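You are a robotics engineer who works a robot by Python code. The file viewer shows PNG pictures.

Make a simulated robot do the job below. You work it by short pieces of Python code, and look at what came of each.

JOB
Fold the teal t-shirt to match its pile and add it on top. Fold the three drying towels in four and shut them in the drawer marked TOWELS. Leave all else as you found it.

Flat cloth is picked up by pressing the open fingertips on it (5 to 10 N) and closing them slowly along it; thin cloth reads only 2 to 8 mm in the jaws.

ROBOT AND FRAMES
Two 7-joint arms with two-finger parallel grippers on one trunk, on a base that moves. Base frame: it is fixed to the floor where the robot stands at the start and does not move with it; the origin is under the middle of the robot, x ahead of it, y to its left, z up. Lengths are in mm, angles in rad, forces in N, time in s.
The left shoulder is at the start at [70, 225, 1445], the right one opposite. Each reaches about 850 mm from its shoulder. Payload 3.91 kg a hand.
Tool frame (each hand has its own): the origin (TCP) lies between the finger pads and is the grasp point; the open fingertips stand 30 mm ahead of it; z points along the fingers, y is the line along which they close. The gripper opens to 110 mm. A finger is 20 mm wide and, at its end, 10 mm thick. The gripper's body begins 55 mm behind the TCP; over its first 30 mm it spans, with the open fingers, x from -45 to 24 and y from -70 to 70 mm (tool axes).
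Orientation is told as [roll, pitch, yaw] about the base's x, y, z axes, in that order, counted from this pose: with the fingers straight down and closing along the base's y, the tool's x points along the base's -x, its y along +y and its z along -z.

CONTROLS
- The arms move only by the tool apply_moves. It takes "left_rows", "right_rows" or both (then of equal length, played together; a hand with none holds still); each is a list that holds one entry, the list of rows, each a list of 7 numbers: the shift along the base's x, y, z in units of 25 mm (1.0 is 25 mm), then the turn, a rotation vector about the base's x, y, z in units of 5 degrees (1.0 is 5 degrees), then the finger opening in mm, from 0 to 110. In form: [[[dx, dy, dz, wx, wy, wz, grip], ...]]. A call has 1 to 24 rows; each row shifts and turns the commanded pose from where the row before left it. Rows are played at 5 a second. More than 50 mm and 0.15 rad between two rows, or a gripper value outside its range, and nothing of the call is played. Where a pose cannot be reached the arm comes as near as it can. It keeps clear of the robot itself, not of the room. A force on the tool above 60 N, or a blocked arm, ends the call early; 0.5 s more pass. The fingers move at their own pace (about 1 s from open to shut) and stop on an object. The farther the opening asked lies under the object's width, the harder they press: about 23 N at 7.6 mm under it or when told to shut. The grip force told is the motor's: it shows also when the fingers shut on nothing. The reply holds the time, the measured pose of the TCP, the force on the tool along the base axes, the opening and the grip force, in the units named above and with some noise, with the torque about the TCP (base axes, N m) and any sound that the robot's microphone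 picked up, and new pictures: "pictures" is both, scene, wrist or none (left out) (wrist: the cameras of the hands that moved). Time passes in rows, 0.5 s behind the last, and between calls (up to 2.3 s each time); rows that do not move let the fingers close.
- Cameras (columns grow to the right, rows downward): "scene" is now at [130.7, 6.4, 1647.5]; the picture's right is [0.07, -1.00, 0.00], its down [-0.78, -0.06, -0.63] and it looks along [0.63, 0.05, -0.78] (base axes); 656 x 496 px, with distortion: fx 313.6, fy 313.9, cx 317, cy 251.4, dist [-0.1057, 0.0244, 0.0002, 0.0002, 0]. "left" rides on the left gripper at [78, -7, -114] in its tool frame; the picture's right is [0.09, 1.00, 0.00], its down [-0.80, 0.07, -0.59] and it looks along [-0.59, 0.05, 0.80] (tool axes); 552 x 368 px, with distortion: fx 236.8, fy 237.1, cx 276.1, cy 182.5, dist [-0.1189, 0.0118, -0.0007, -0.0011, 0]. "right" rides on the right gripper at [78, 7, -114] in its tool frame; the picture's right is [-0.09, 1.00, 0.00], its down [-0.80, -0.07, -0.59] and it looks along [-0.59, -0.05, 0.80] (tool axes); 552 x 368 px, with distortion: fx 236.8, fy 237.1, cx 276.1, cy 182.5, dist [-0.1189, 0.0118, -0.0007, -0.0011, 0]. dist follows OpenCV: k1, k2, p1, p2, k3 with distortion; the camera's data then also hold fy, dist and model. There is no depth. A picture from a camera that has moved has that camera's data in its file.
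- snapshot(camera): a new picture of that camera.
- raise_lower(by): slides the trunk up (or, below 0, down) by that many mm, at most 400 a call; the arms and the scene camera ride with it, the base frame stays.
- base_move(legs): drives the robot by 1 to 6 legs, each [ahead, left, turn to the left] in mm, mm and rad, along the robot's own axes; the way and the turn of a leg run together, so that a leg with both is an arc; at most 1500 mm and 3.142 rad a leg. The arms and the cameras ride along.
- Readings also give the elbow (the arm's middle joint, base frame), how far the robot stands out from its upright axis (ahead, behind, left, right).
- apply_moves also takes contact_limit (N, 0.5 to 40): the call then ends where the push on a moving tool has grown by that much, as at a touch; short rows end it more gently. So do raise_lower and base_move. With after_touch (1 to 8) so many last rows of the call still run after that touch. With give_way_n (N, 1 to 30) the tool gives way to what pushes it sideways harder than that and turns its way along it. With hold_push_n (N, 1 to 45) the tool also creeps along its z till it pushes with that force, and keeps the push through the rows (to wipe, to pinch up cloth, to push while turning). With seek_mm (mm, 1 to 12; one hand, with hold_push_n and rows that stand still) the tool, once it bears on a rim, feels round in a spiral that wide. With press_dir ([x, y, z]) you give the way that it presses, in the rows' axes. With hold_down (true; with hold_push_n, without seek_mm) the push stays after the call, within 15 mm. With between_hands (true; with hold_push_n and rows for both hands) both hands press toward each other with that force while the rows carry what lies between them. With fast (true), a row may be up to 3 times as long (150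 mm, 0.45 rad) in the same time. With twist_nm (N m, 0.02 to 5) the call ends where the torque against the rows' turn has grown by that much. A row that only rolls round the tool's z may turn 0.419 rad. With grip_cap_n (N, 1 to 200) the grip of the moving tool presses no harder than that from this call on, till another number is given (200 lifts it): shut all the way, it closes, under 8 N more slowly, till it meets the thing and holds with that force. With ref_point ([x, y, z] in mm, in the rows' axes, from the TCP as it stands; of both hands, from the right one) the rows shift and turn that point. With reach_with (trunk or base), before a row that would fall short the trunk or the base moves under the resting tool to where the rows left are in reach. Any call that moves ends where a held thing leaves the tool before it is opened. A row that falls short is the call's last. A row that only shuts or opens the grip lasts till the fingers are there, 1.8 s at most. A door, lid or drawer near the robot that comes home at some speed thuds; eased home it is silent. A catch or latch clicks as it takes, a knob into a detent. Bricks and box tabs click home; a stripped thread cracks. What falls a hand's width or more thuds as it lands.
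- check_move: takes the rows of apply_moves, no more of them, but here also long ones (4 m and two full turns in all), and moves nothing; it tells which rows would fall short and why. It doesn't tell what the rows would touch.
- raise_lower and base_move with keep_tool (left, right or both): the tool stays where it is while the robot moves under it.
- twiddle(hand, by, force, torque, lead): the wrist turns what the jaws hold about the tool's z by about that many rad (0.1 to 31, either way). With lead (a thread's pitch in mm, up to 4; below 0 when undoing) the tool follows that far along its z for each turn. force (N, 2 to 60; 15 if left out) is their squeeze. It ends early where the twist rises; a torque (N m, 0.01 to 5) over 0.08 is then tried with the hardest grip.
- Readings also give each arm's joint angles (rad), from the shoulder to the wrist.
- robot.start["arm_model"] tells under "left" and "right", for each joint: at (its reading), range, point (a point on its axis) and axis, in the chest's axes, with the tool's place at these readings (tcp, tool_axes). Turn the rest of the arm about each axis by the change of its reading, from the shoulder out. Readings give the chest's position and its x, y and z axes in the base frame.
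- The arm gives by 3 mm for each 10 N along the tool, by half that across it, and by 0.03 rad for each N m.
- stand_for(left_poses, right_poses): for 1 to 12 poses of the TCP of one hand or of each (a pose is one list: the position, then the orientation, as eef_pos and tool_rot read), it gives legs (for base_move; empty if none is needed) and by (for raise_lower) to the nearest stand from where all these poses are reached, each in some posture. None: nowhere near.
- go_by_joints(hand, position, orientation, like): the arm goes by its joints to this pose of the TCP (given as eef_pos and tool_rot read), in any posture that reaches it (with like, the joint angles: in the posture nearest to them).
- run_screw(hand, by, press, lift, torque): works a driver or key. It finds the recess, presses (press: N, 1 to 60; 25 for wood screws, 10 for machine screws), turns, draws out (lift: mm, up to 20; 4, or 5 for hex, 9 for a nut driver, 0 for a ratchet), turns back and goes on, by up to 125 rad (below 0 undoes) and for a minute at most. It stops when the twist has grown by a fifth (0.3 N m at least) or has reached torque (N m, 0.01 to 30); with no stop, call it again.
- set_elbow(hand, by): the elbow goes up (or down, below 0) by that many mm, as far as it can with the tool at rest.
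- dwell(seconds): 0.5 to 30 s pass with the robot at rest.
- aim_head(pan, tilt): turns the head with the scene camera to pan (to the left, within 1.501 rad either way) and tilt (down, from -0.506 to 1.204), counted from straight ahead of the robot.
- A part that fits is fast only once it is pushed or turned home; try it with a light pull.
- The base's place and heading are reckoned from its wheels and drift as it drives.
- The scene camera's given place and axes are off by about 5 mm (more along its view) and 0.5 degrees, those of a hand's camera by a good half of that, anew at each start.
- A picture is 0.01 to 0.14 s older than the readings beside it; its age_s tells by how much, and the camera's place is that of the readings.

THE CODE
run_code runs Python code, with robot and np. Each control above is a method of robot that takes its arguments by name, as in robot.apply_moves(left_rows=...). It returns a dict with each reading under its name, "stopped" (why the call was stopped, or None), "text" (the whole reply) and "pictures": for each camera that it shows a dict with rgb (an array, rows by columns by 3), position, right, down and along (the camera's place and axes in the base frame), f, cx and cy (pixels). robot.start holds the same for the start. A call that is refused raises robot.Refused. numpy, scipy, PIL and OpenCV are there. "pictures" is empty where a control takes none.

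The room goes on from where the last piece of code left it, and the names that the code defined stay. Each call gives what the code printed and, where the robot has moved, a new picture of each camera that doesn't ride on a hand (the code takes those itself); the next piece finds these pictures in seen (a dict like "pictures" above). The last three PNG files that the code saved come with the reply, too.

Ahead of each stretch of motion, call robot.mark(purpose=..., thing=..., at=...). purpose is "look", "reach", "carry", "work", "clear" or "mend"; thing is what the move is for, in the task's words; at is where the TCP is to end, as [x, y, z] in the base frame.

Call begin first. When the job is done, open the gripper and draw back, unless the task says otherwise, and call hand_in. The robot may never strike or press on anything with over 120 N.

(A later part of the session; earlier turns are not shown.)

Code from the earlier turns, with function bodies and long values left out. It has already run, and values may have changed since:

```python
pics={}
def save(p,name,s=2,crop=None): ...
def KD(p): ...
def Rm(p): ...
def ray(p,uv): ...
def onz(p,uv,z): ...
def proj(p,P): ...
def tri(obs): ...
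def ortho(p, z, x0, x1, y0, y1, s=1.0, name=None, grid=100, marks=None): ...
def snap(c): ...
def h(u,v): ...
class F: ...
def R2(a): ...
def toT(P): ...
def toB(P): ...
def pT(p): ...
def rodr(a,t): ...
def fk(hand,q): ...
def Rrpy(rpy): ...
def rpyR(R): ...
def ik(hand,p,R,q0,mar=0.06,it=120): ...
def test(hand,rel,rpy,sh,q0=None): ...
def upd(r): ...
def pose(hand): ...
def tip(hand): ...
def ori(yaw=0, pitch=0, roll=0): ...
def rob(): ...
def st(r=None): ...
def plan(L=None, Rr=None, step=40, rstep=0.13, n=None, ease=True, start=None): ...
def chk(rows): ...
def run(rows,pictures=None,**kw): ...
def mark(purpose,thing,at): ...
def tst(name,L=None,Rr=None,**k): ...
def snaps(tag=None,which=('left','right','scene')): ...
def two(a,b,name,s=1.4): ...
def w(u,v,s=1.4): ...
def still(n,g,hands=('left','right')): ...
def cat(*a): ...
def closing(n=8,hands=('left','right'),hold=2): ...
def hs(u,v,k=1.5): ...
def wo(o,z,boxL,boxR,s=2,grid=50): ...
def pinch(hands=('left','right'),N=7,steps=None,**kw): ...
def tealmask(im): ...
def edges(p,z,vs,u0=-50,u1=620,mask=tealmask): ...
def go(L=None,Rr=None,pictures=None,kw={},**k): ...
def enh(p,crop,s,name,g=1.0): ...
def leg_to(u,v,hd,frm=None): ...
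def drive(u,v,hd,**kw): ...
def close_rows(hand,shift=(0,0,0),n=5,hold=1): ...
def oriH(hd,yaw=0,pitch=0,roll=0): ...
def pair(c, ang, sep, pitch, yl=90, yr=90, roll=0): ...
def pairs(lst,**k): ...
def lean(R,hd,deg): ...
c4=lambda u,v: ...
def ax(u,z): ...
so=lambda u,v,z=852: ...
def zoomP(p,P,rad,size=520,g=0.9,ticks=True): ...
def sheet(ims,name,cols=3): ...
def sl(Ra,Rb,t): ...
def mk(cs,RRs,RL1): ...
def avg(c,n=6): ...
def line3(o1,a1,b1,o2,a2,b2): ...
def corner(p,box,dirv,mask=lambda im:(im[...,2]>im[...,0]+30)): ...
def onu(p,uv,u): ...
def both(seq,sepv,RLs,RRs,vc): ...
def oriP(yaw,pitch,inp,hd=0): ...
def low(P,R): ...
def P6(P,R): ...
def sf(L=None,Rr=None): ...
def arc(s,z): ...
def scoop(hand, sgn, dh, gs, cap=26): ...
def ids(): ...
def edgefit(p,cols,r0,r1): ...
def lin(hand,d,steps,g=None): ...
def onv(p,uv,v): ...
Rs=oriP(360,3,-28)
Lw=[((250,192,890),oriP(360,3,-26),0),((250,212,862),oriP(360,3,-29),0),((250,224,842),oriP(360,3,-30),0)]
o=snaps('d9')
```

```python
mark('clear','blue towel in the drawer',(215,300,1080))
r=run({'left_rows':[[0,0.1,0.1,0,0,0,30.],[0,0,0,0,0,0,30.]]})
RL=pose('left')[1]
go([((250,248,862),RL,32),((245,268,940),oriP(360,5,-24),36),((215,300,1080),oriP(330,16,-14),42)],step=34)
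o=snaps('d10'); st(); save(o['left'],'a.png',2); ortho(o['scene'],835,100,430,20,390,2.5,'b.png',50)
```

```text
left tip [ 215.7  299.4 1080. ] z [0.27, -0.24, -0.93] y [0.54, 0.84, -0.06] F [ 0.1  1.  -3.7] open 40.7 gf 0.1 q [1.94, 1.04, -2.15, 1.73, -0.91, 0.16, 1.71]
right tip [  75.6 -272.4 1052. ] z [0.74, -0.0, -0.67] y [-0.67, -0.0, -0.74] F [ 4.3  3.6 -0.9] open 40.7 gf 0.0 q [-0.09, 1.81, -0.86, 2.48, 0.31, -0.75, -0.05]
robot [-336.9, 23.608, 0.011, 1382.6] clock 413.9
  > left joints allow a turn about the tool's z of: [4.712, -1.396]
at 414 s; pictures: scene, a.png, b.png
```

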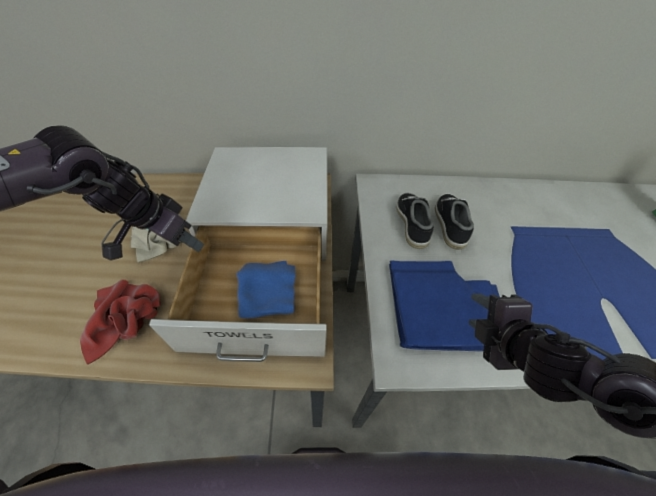

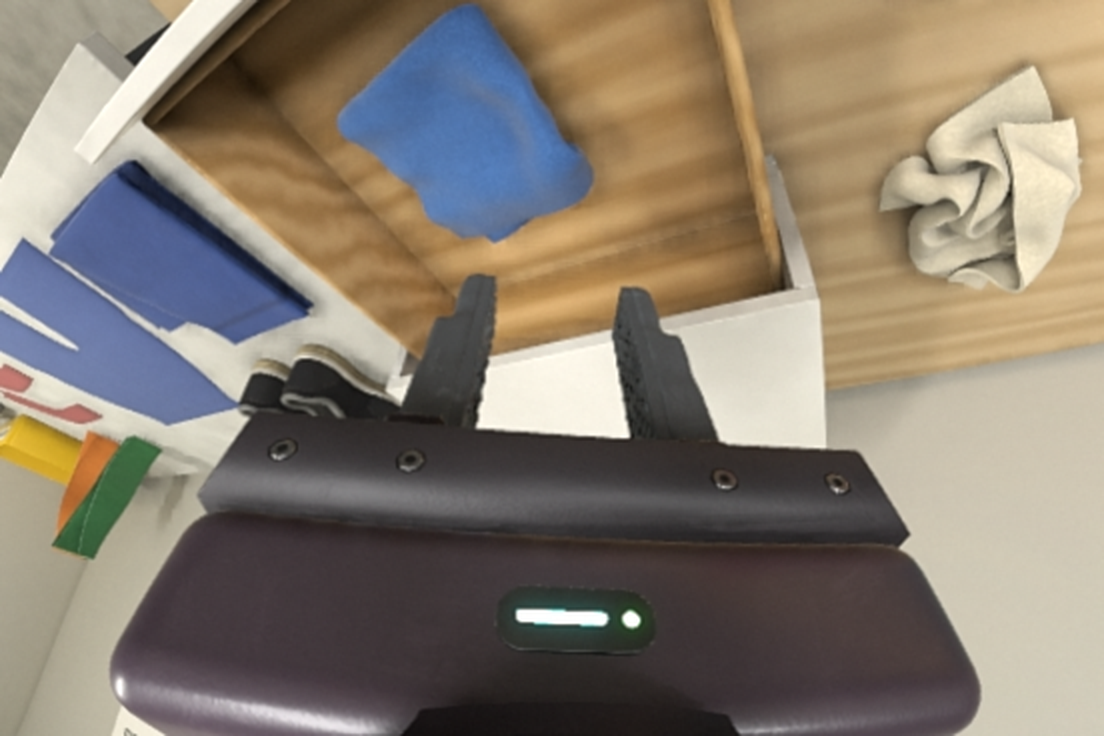

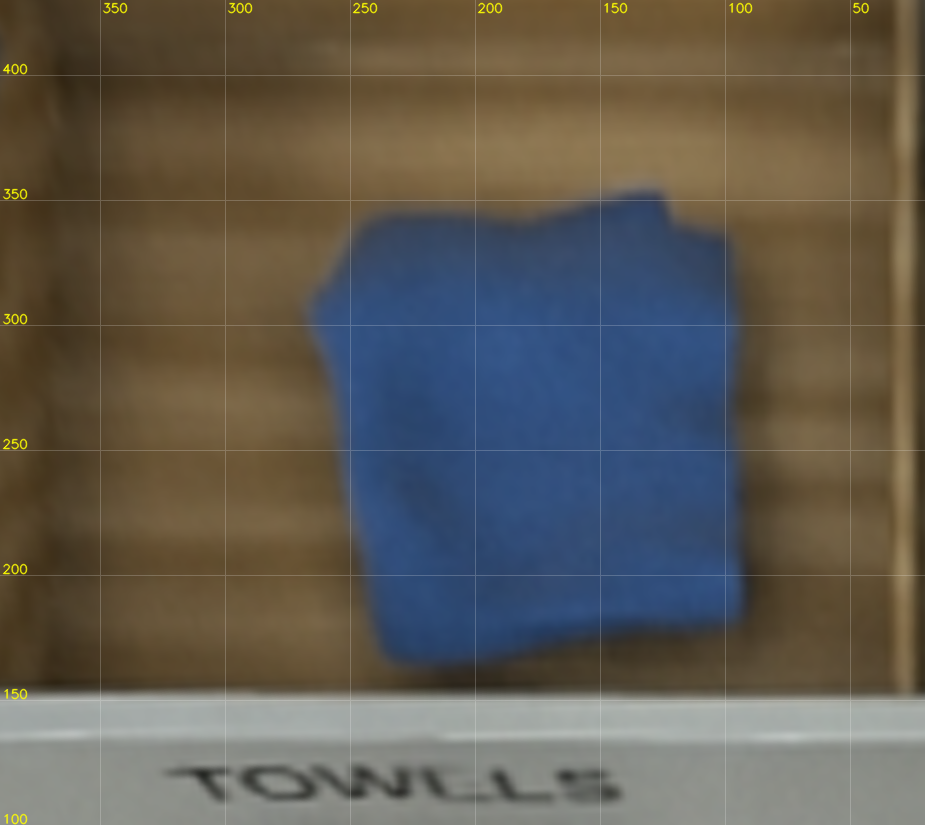

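```python
o={c:avg(c,6) for c in ('left','scene')}; pics['d10']=o
sheet([zoomP(o['left'],(255,175,835),125,700,0.7),zoomP(o['scene'],(255,175,835),125,700,0.7)],'a.png',2)
ims=[]
for z in (822,835,850):
    a=ortho(o['left'],z,130,380,60,300,2); b_=ortho(o['scene'],z,130,380,60,300,2)
    ma=(a[...,2].astype(int)>a[...,0].astype(int)+10); mb=(b_[...,2].astype(int)>b_[...,0].astype(int)+10)
    ims.append(np.dstack([ma*200,mb*200,(ma&mb)*200]).astype(np.uint8)); print(z,(ma&mb).sum()/4,ma.sum()/4,mb.sum()/4)
sheet(ims,'b.png',3)
```

```text
822 25434.5 28412.75 27848.5
835 25585.5 26427.75 26909.0
850 22893.0 24222.75 25840.0
at 414 s; pictures: a.png, b.png
```

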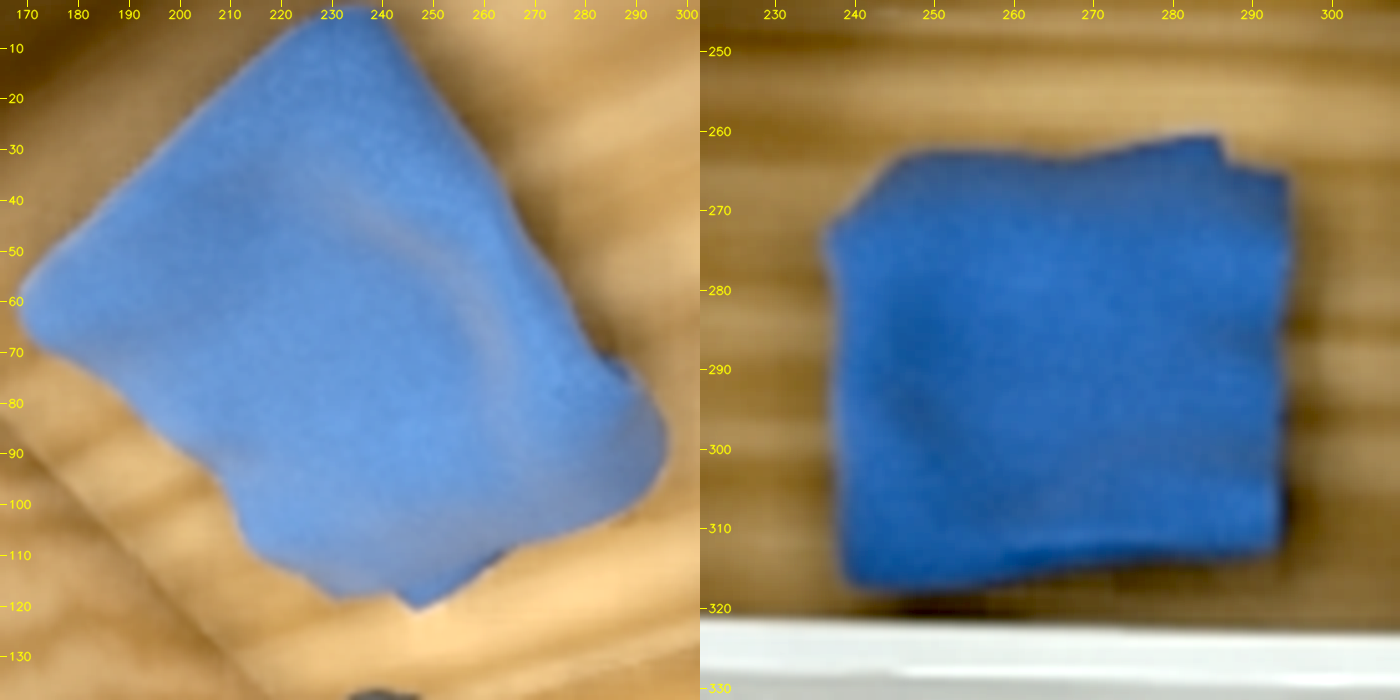

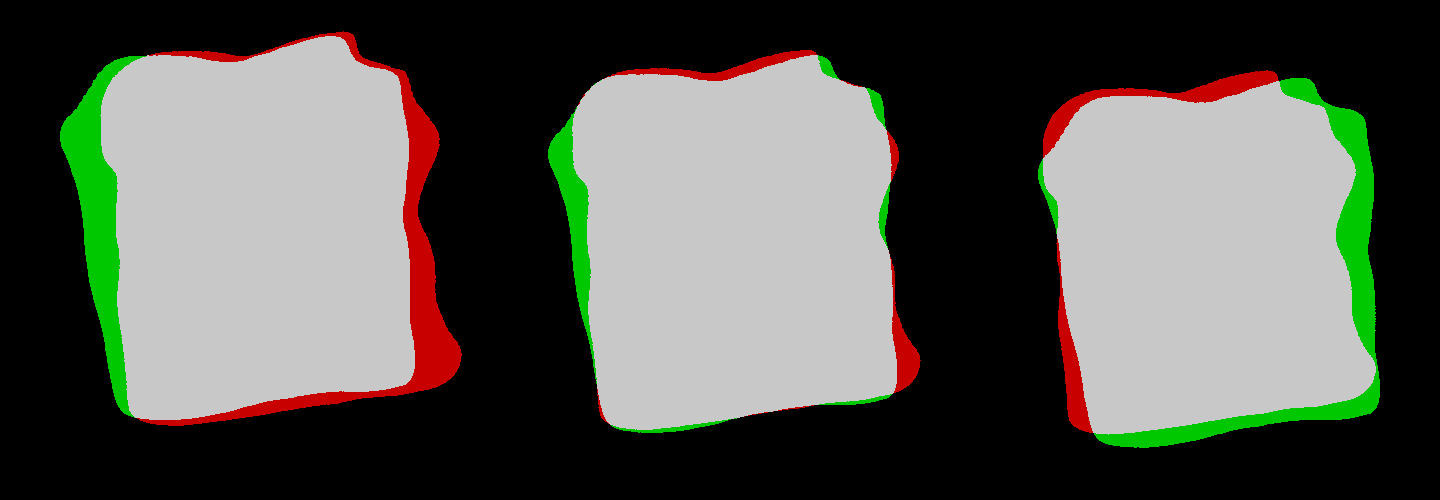

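```python
mark('reach','red towel',(150,680,950))
drive(-370,680,0.0)
o={c:avg(c,4) for c in ('left','right','scene')}; pics['e0']=o
print(edgefit(o['scene'],range(10,350,8),365,405))
save(o['scene'],'a.png',2); ortho(o['scene'],805,-20,700,400,800,1.6,'b.png',50); two(o['left'],o['right'],'c.png')
```

```text
left tip [ 185.1  934.4 1080.4] z [0.27, -0.24, -0.93] y [0.55, 0.84, -0.06] F [ 0.8  0.6 -2.1] open 40.7 gf 0.1 q [1.94, 1.04, -2.15, 1.74, -0.91, 0.16, 1.71]
right tip [  39.2  364.1 1051.7] z [0.74, -0.01, -0.67] y [-0.67, 0.01, -0.74] F [1.7 3.1 0.8] open 40.7 gf 0.0 q [-0.09, 1.81, -0.86, 2.48, 0.31, -0.75, -0.05]
robot [-367.253, 662.07, 0.001, 1382.6] clock 417.9
(array([0. , 2.6]), np.int64(18), 18)
at 418 s; pictures: scene, a.png, b.png, c.png
```

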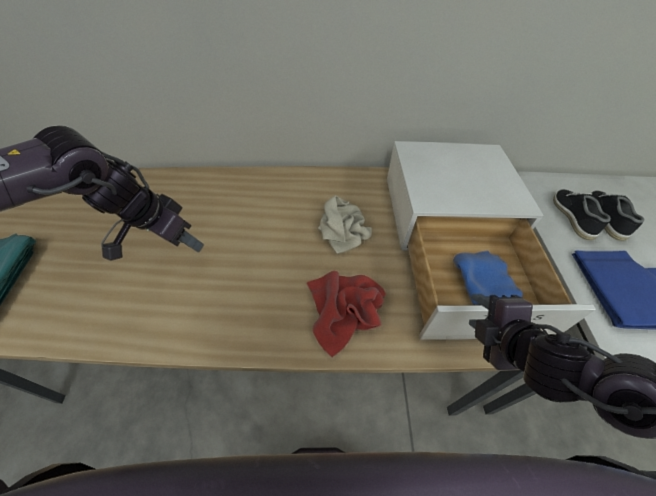

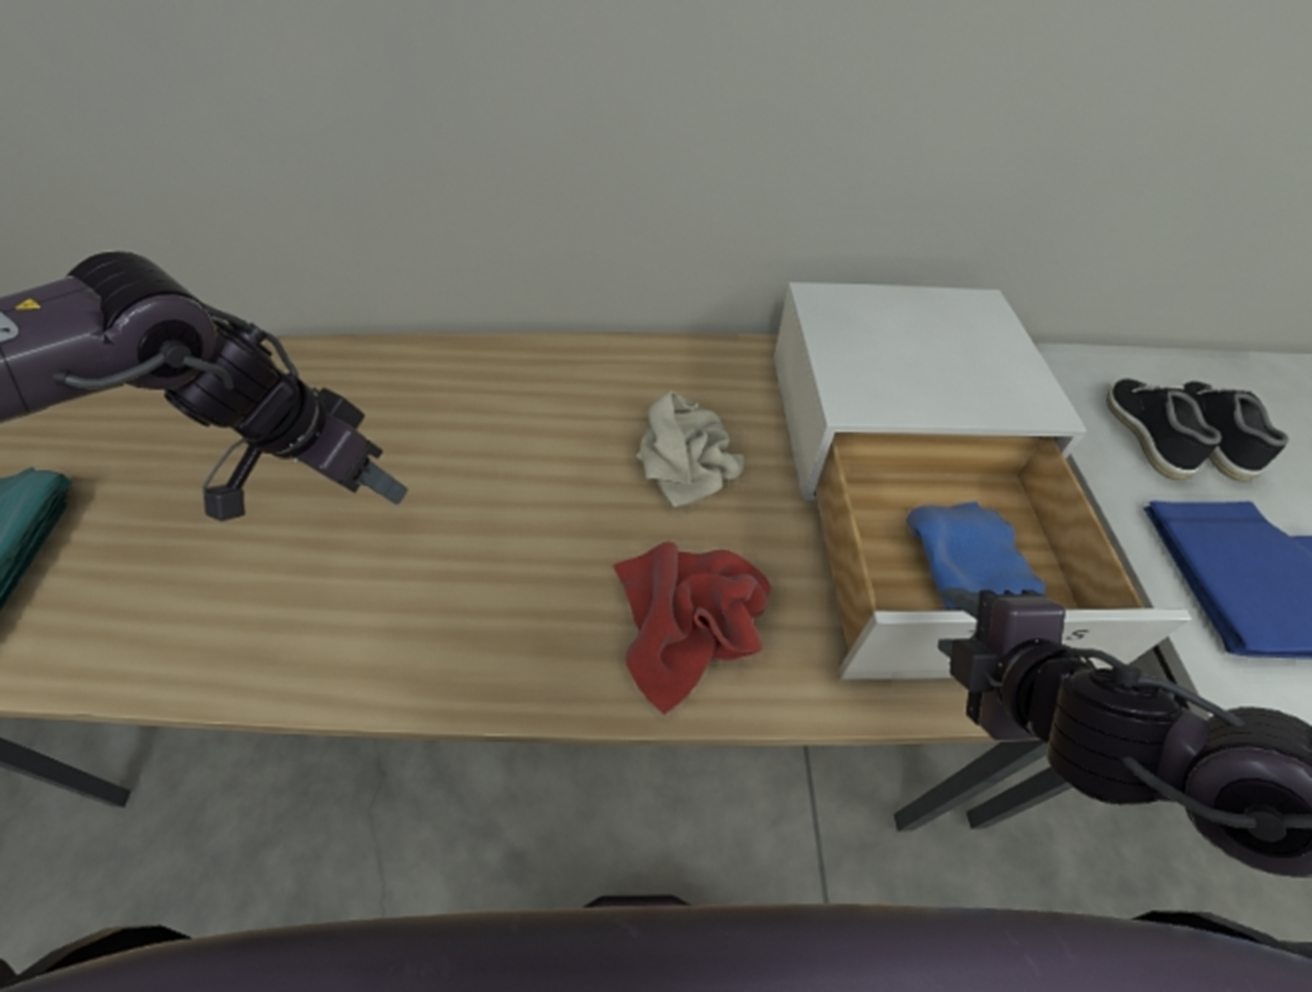

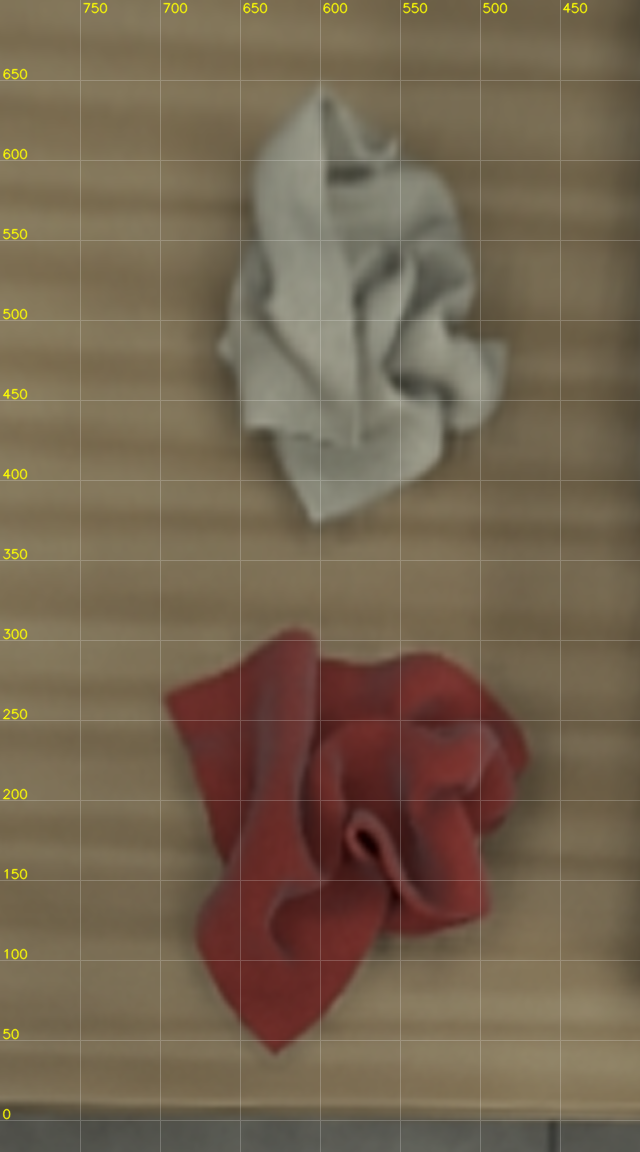

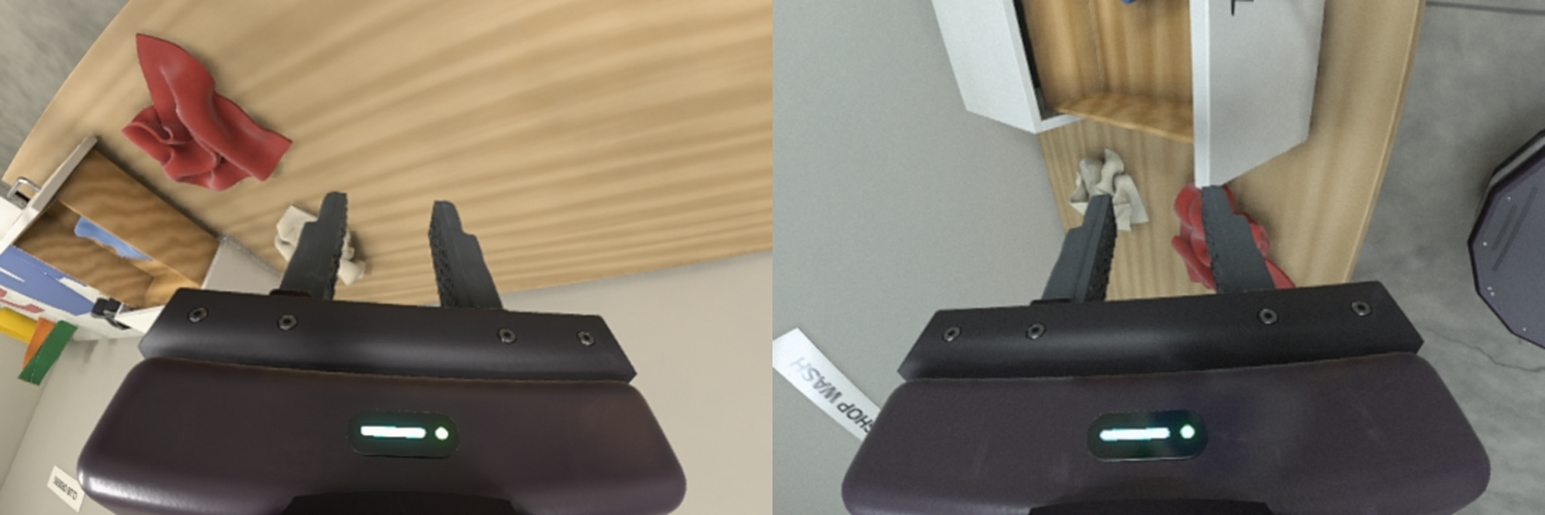

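```python
def az(a): return np.array([np.cos(np.radians(a)),np.sin(np.radians(a)),0])
def oriE(yaw,inner_az,ln,pitch=0):
    # closing along inner_az; fingers lean by ln toward the inner side; pitch is an extra lean toward +u
    return lean(lean(ori(yaw),inner_az,ln),0,pitch)
G1=np.array([253,678,0.]); G2=np.array([64,627,0.])
R1=oriE(199,289,2.5); R2_=oriE(38,308,2.5)
Lw=[((215,820,1050),ori(270,12,-10),42),((250,690,990),oriE(199,289,6,6),42)]
Rw=[((50,520,1050),ori(70,28,5),42),((60,622,990),oriE(38,308,0,10),42)]
tst('',Lw,Rw,step=38)
print(sf(L=[((253,678,800),R1)],Rr=[((64,627,800),R2_)]))
```

```text
19 every row is in reach
legs: [[150.0, 0.0, 0.0]]
by: -100.0
at 418 s; pictures: scene
```

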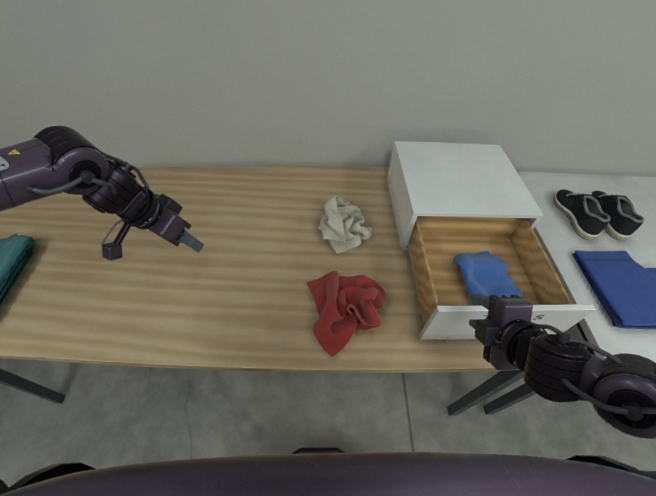

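```python
Lw=[((215,820,1065),ori(270,12,-10),42),((250,690,1035),oriE(199,289,6,6),42)]
Rw=[((50,520,1055),ori(70,28,5),42),((60,622,1035),oriE(38,308,0,10),42)]
mark('reach','two corners of the red towel',(158,652,802))
go(Lw,Rw,step=38)
upd(robot.raise_lower(by=-140))
o=snaps('e1'); st()
two(o['left'],o['right'],'a.png')
ortho(o['left'],803,150,350,560,760,3,'b.png',25); ortho(o['right'],803,0,200,540,740,3,'c.png',25)
tst('',[((253,678,798),R1,42)],[((64,627,798),R2_,42)]);
```

```text
left tip [249.4 691.9 895. ] z [0.14, -0.1, -0.99] y [0.31, -0.94, 0.14] F [ 0.6  0.5 -1. ] open 40.7 gf 0.0 q [1.79, 0.07, -2.23, 1.13, -0.9, 0.37, -0.07]
right tip [ 59.  623.4 895.5] z [0.18, -0.0, -0.98] y [-0.61, 0.79, -0.11] F [ 0.9  1.4 -1.9] open 40.7 gf 0.1 q [1.6, 0.39, -1.78, 1.92, -1.36, -0.23, 2.43]
robot [-367.322, 662.283, 0.001, 1242.7] clock 425.2
 4 every row is in reach
at 425 s; pictures: scene, a.png, b.png, c.png
```

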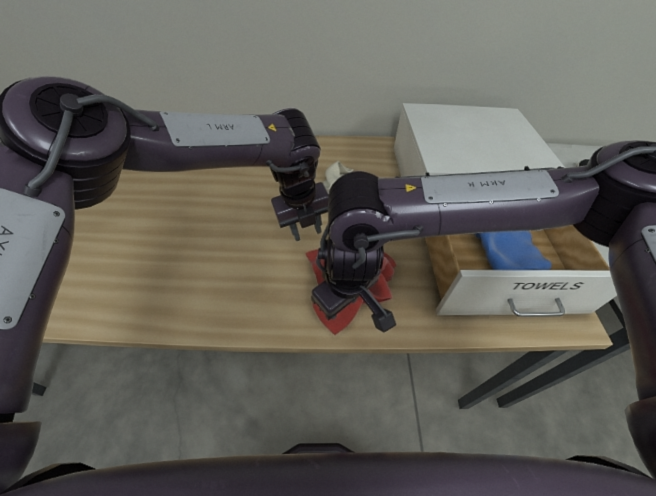

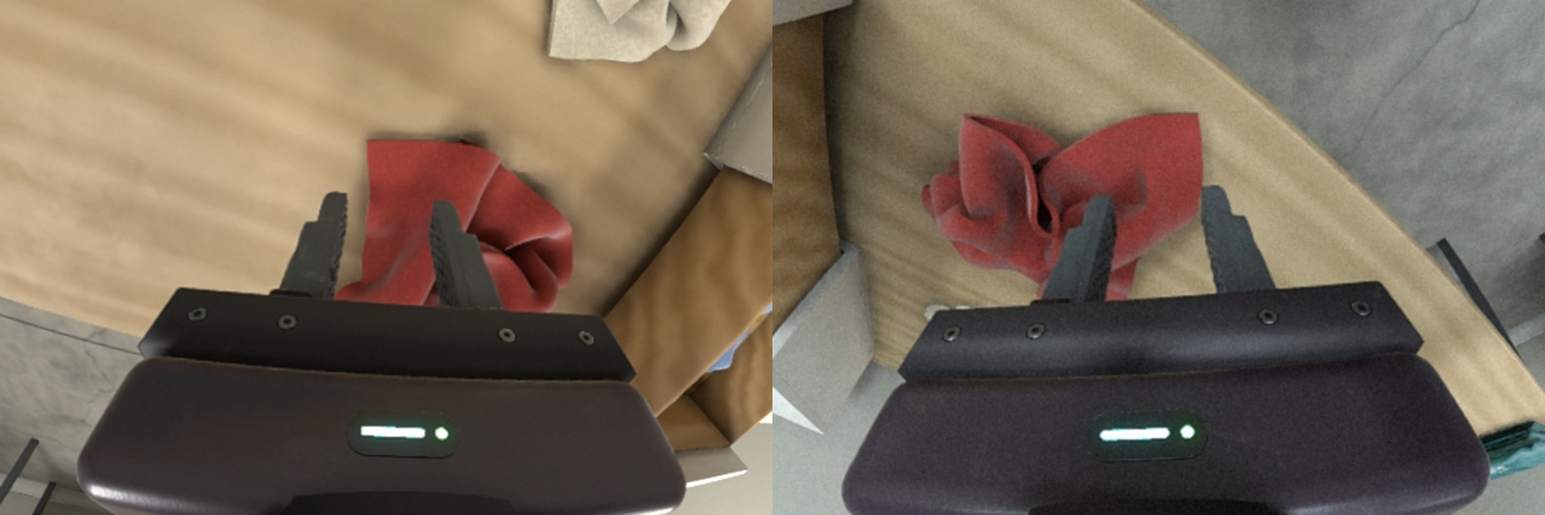

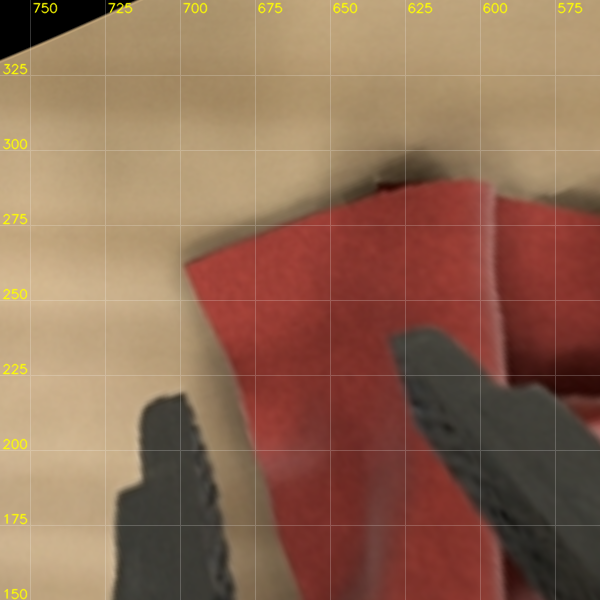

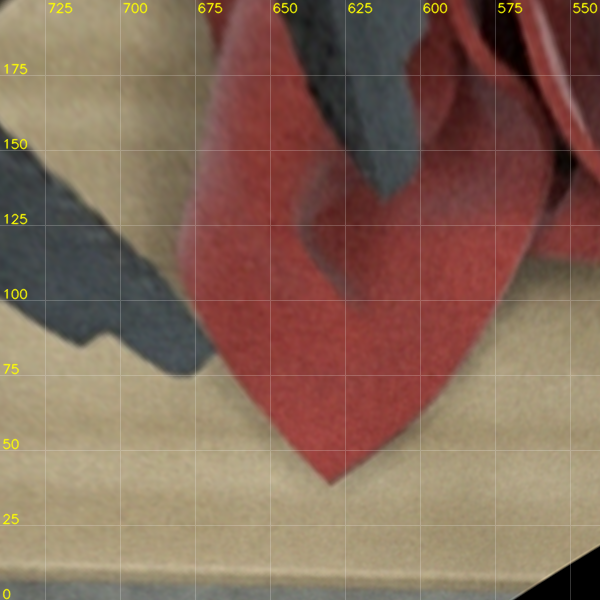

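```python
G1=np.array([262,698,0])+17*az(204)+14*az(294); G2=np.array([38,630,0])+17*az(42)+14*az(312)
R1=oriE(204,294,2.5); R2_=oriE(42,312,2.5)
def zz(G,z): return (G[0],G[1],z)
go([(zz(G1,835),R1,40),(zz(G1,809),R1,40)],[(zz(G2,835),R2_,40),(zz(G2,809),R2_,40)],step=32)
r=run(still(4,None),hold_push_n=6,press_dir=[0,0,-1]); st()
o=snaps('e2',('left','right')); two(o['left'],o['right'],'a.png')
```

```text
left tip [253.  677.7 803.3] z [0.02, -0.04, -1.0] y [0.4, -0.91, 0.04] F [ 0.6 -0.6  6.1] open 40.7 gf 0.1 q [1.45, -0.24, -2.32, 0.48, -1.02, 0.56, -0.22]
right tip [ 60.8 631.6 802.1] z [0.03, -0.03, -1.0] y [-0.67, 0.75, -0.04] F [2.5 0.3 5.4] open 41.0 gf 0.7 q [1.53, 0.24, -2.0, 1.64, -1.15, -0.11, 2.24]
robot [-367.322, 662.283, 0.001, 1242.1] clock 428.5
  > left joints allow a turn about the tool's z of: [2.967, -0.873]
  > right joints allow a turn about the tool's z of: [0.873, -5.585]
at 428 s; pictures: scene, a.png
```

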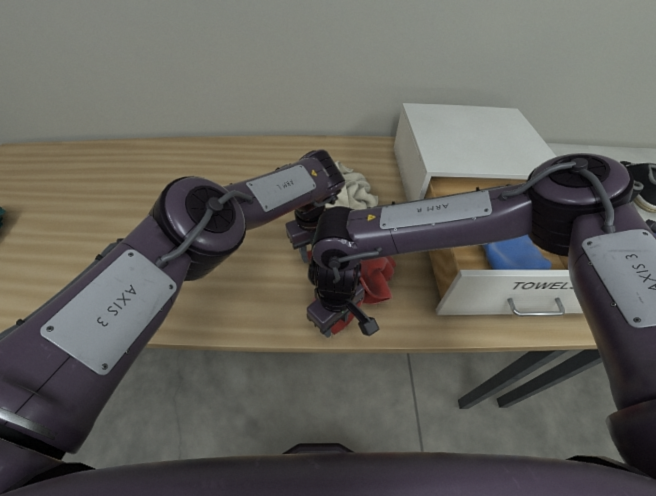

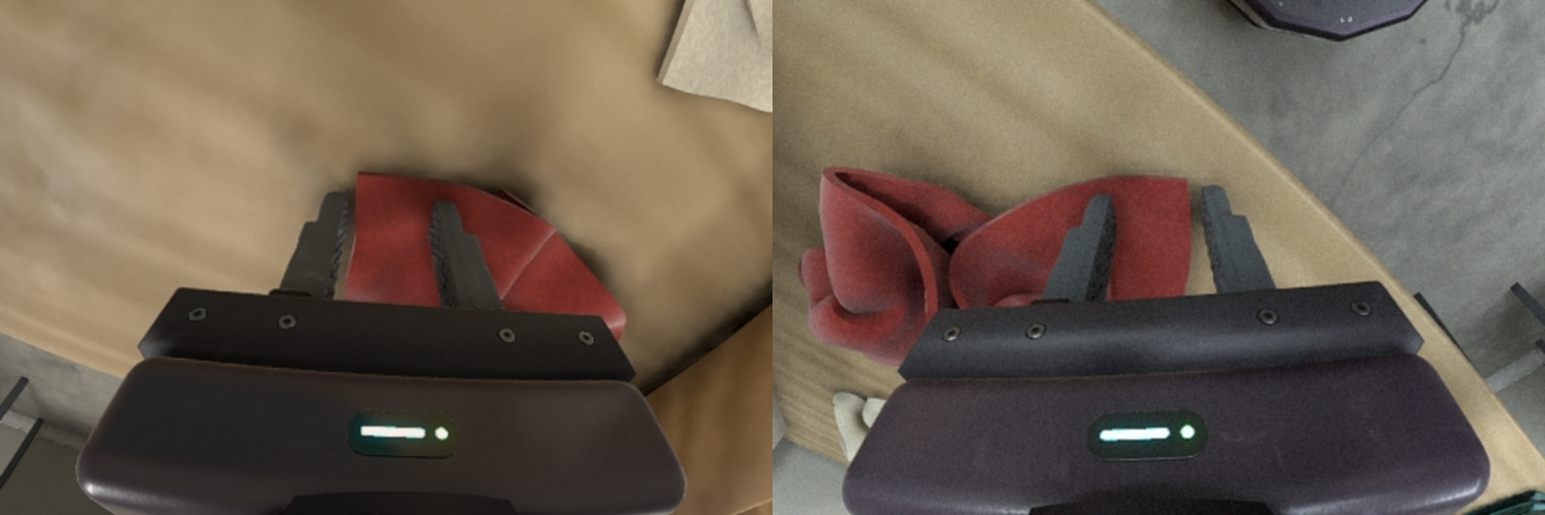

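```python
gs=[34,27,20,14,0,0]
rows={**scoop('left',1,2.8,gs,8),**scoop('right',-1,2.8,gs,8)}
r=run(rows,hold_push_n=6,press_dir=[0,0,-1]); st()
o=snaps('e3',('left','right')); two(o['left'],o['right'],'a.png')
```

```text
left tip [257.8 665.5 802.8] z [0.05, -0.11, -0.99] y [0.4, -0.91, 0.12] F [1.6 0.2 4.9] open 6.1 gf 9.0 q [1.46, -0.17, -2.22, 0.56, -0.96, 0.48, -0.22]
right tip [ 69.  622.8 802.3] z [0.08, -0.09, -0.99] y [-0.67, 0.74, -0.12] F [0.1 3.1 5.5] open 7.2 gf 9.8 q [1.54, 0.21, -2.02, 1.62, -1.19, -0.15, 2.25]
robot [-367.322, 662.283, 0.001, 1242.0] clock 429.9
  > left joints allow a turn about the tool's z of: [3.142, -3.491]
  > right joints allow a turn about the tool's z of: [0.873, -5.585]
at 430 s; pictures: scene, a.png
```

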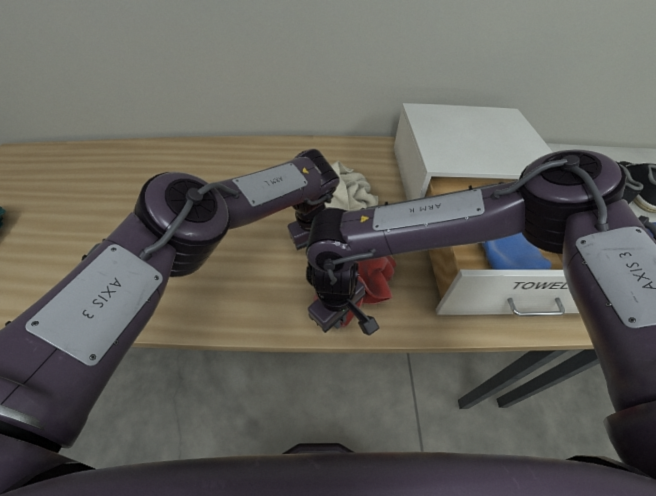

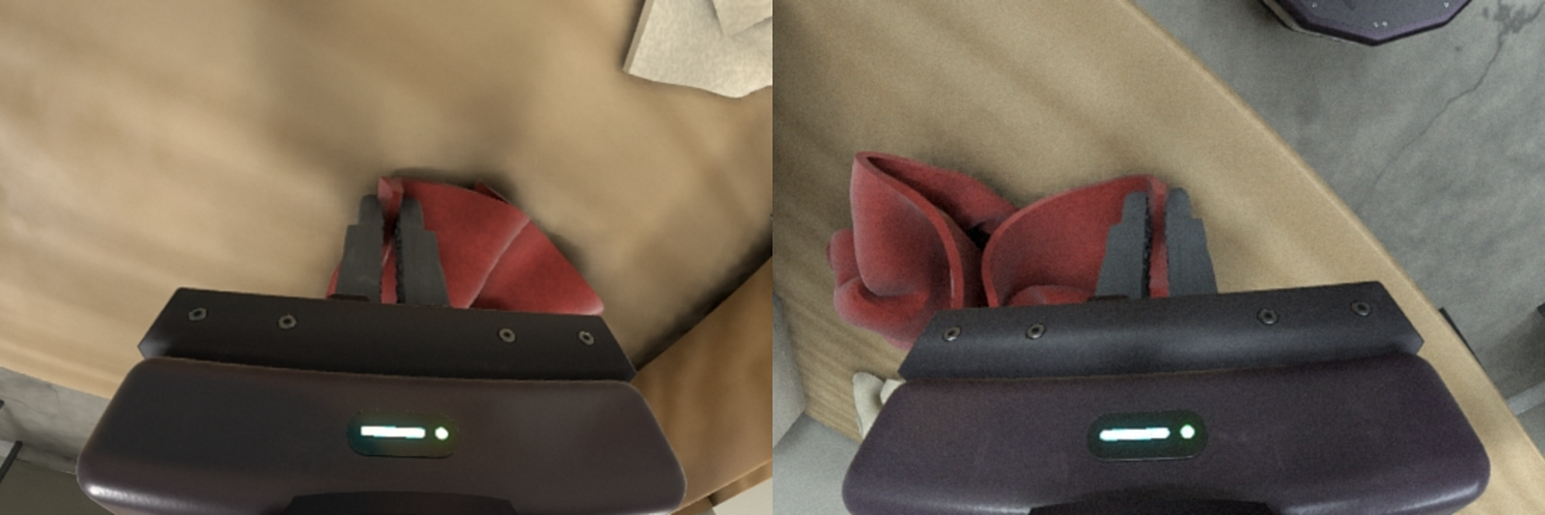

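```python
mark('work','spread the red towel by two corners',(130,715,1185))
upd(robot.raise_lower(by=140)); st()
Lw=[];Rw=[]
for c,hdg,sep,pt,yl,yr in [((160,660,1010),-58,205,6,218,52),((145,690,1105),-28,218,14,245,72),((125,715,1188),0,228,24,270,90)]:
    d=az(hdg+90)*sep/2
    Lw.append((np.array(c)+d,ori(yl,pt,-6),0)); Rw.append((np.array(c)-d,ori(yr,pt,6),0))
go(Lw,Rw,step=30)
o=snaps('e4'); st(); two(o['left'],o['right'],'a.png'); enh(o['scene'],(200,170,400,330),6,'b.png',0.8)
```

```text
left tip [258.9 665.3 939. ] z [0.05, -0.11, -0.99] y [0.4, -0.91, 0.12] F [-0.4  0.4  0.4] open 4.6 gf 22.6 q [1.45, -0.18, -2.22, 0.55, -0.96, 0.48, -0.22]
right tip [ 69.7 621.4 937.6] z [0.07, -0.09, -0.99] y [-0.67, 0.74, -0.11] F [ 0.5  1.9 -2.9] open 4.6 gf 22.7 q [1.53, 0.21, -2.03, 1.62, -1.19, -0.15, 2.25]
robot [-367.322, 662.283, 0.001, 1382.4] clock 432.1
left tip [ 123.3  828.6 1189. ] z [0.4, -0.1, -0.91] y [0.92, 0.04, 0.4] F [-1.2  0.9 -1. ] open 4.6 gf 23.4 q [2.03, 0.91, -1.82, 2.15, -1.29, -0.06, 1.26]
right tip [ 124.4  600.6 1189.3] z [0.41, 0.1, -0.91] y [-0.91, 0.05, -0.41] F [ 1.7  3.7 -0.8] open 4.6 gf 22.7 q [2.08, 0.57, -1.85, 2.07, -1.23, -0.05, 1.53]
robot [-367.322, 662.283, 0.001, 1383.3] clock 436.0
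  > left joints allow a turn about the tool's z of: [4.363, -1.745]
  > right joints allow a turn about the tool's z of: [1.396, -4.712]
at 436 s; pictures: scene, a.png, b.png
```

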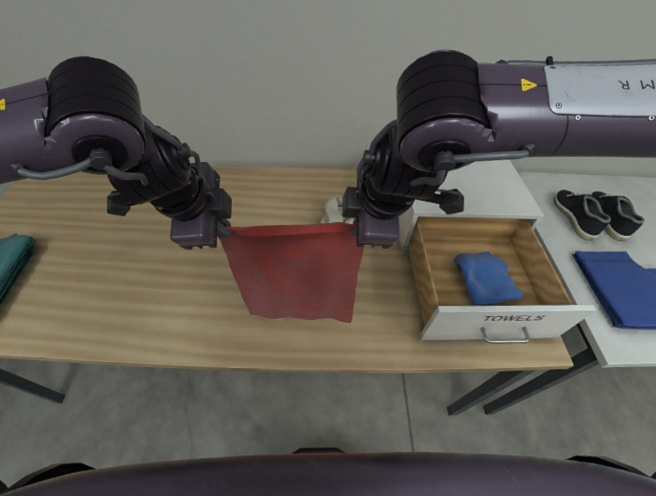

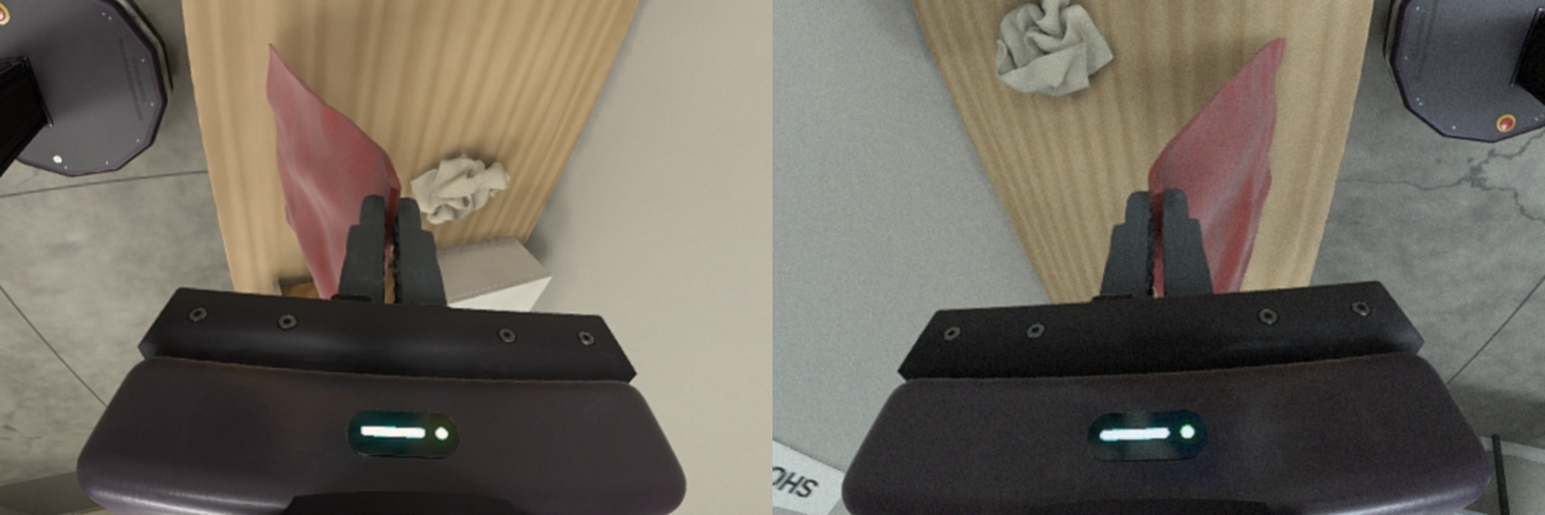

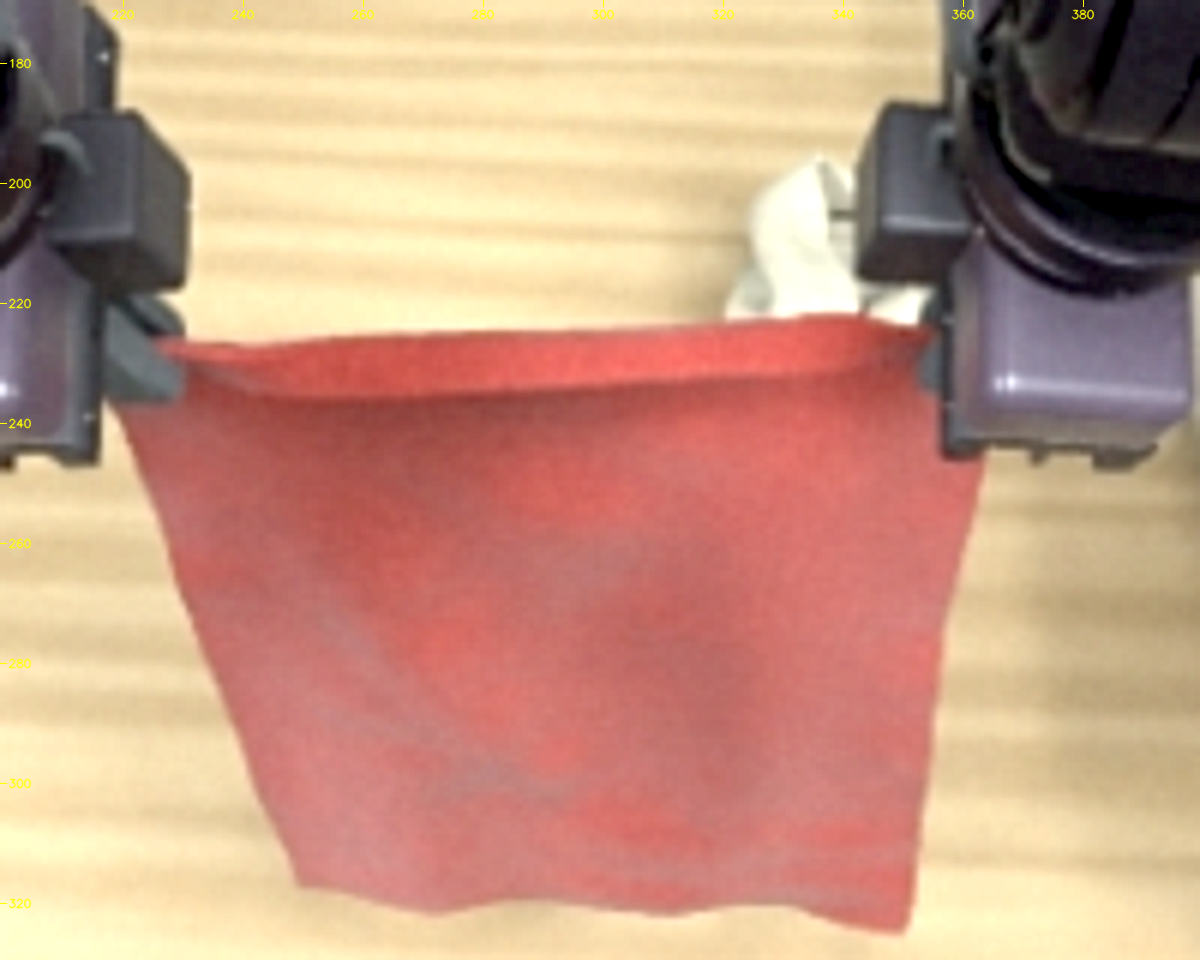

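```python
o=snaps('e4')
mr=lambda im:(im[...,0]>im[...,1]+28)&(im[...,2]>im[...,1]-12)
a=corner(o['left'],(170,10,230,70),(-0.3,-1),mr); b_=corner(o['scene'],(238,300,265,328),(-1,1),mr); print(a,b_,tri([(o['left'],a),(o['scene'],b_)]))
a=corner(o['right'],(330,10,390,70),(0.5,-1),mr); b_=corner(o['scene'],(338,305,365,335),(1,1),mr); print(a,b_,tri([(o['right'],a),(o['scene'],b_)]))
seq=[(104,1165),(135,1118),(225,1042),(330,955)]; ps=[20,18,16,18]
Lw,Rw=both(seq,232,[oriP(270,p,-6) for p in ps],[oriP(90,p,6) for p in ps],725)
rows=tst('',Lw,Rw,step=27)
```

```text
(np.float64(209.6), np.float64(34.6)) (np.float64(249.6), np.float64(312.4)) (array([139.5, 840.5, 857.9]), [array([-0.6, -0.5]), array([ 0.3, -0.4])])
(np.float64(351.4), np.float64(27.6)) (np.float64(350.4), np.float64(317.4)) (array([129.4, 582.2, 851.5]), [array([ 0.4, -0.5]), array([-0.3, -0.2])])
 14 every row is in reach
at 439 s; pictures: scene
```

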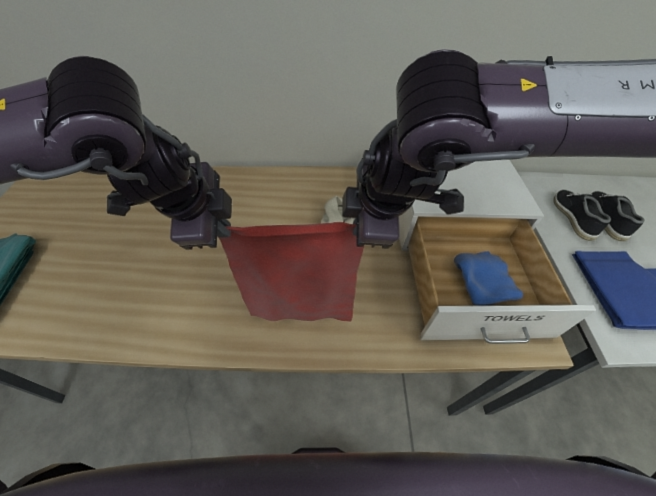

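```python
seq=[(122,1163),(150,1120),(238,1043),(342,955)]
Lw,Rw=both(seq,231,[oriP(270,p,-6) for p in ps],[oriP(90,p,6) for p in ps],718)
mark('work','fold the red towel in half',(342,718,955))
go(Lw,Rw,step=27)
o=snaps('e5'); st()
two(o['left'],o['right'],'a.png'); ortho(o['scene'],802,0,450,480,960,2,'b.png',50)
```

```text
left tip [342.8 833.5 954.9] z [0.31, -0.11, -0.94] y [0.95, 0.0, 0.31] F [-0.7  1.  -0.6] open 4.6 gf 22.5 q [1.48, 0.27, -2.06, 0.78, -0.8, 0.18, 0.66]
right tip [343.7 603.9 955.1] z [0.31, 0.1, -0.95] y [-0.95, -0.0, -0.31] F [ 0.3  2.2 -1.4] open 4.6 gf 22.9 q [1.47, -0.01, -2.17, 0.61, -0.8, 0.26, 0.84]
robot [-367.322, 662.283, 0.001, 1382.6] clock 442.9
  > left joints allow a turn about the tool's z of: [4.014, -5.411]
  > right joints allow a turn about the tool's z of: [4.712, -4.189]
at 443 s; pictures: scene, a.png, b.png
```

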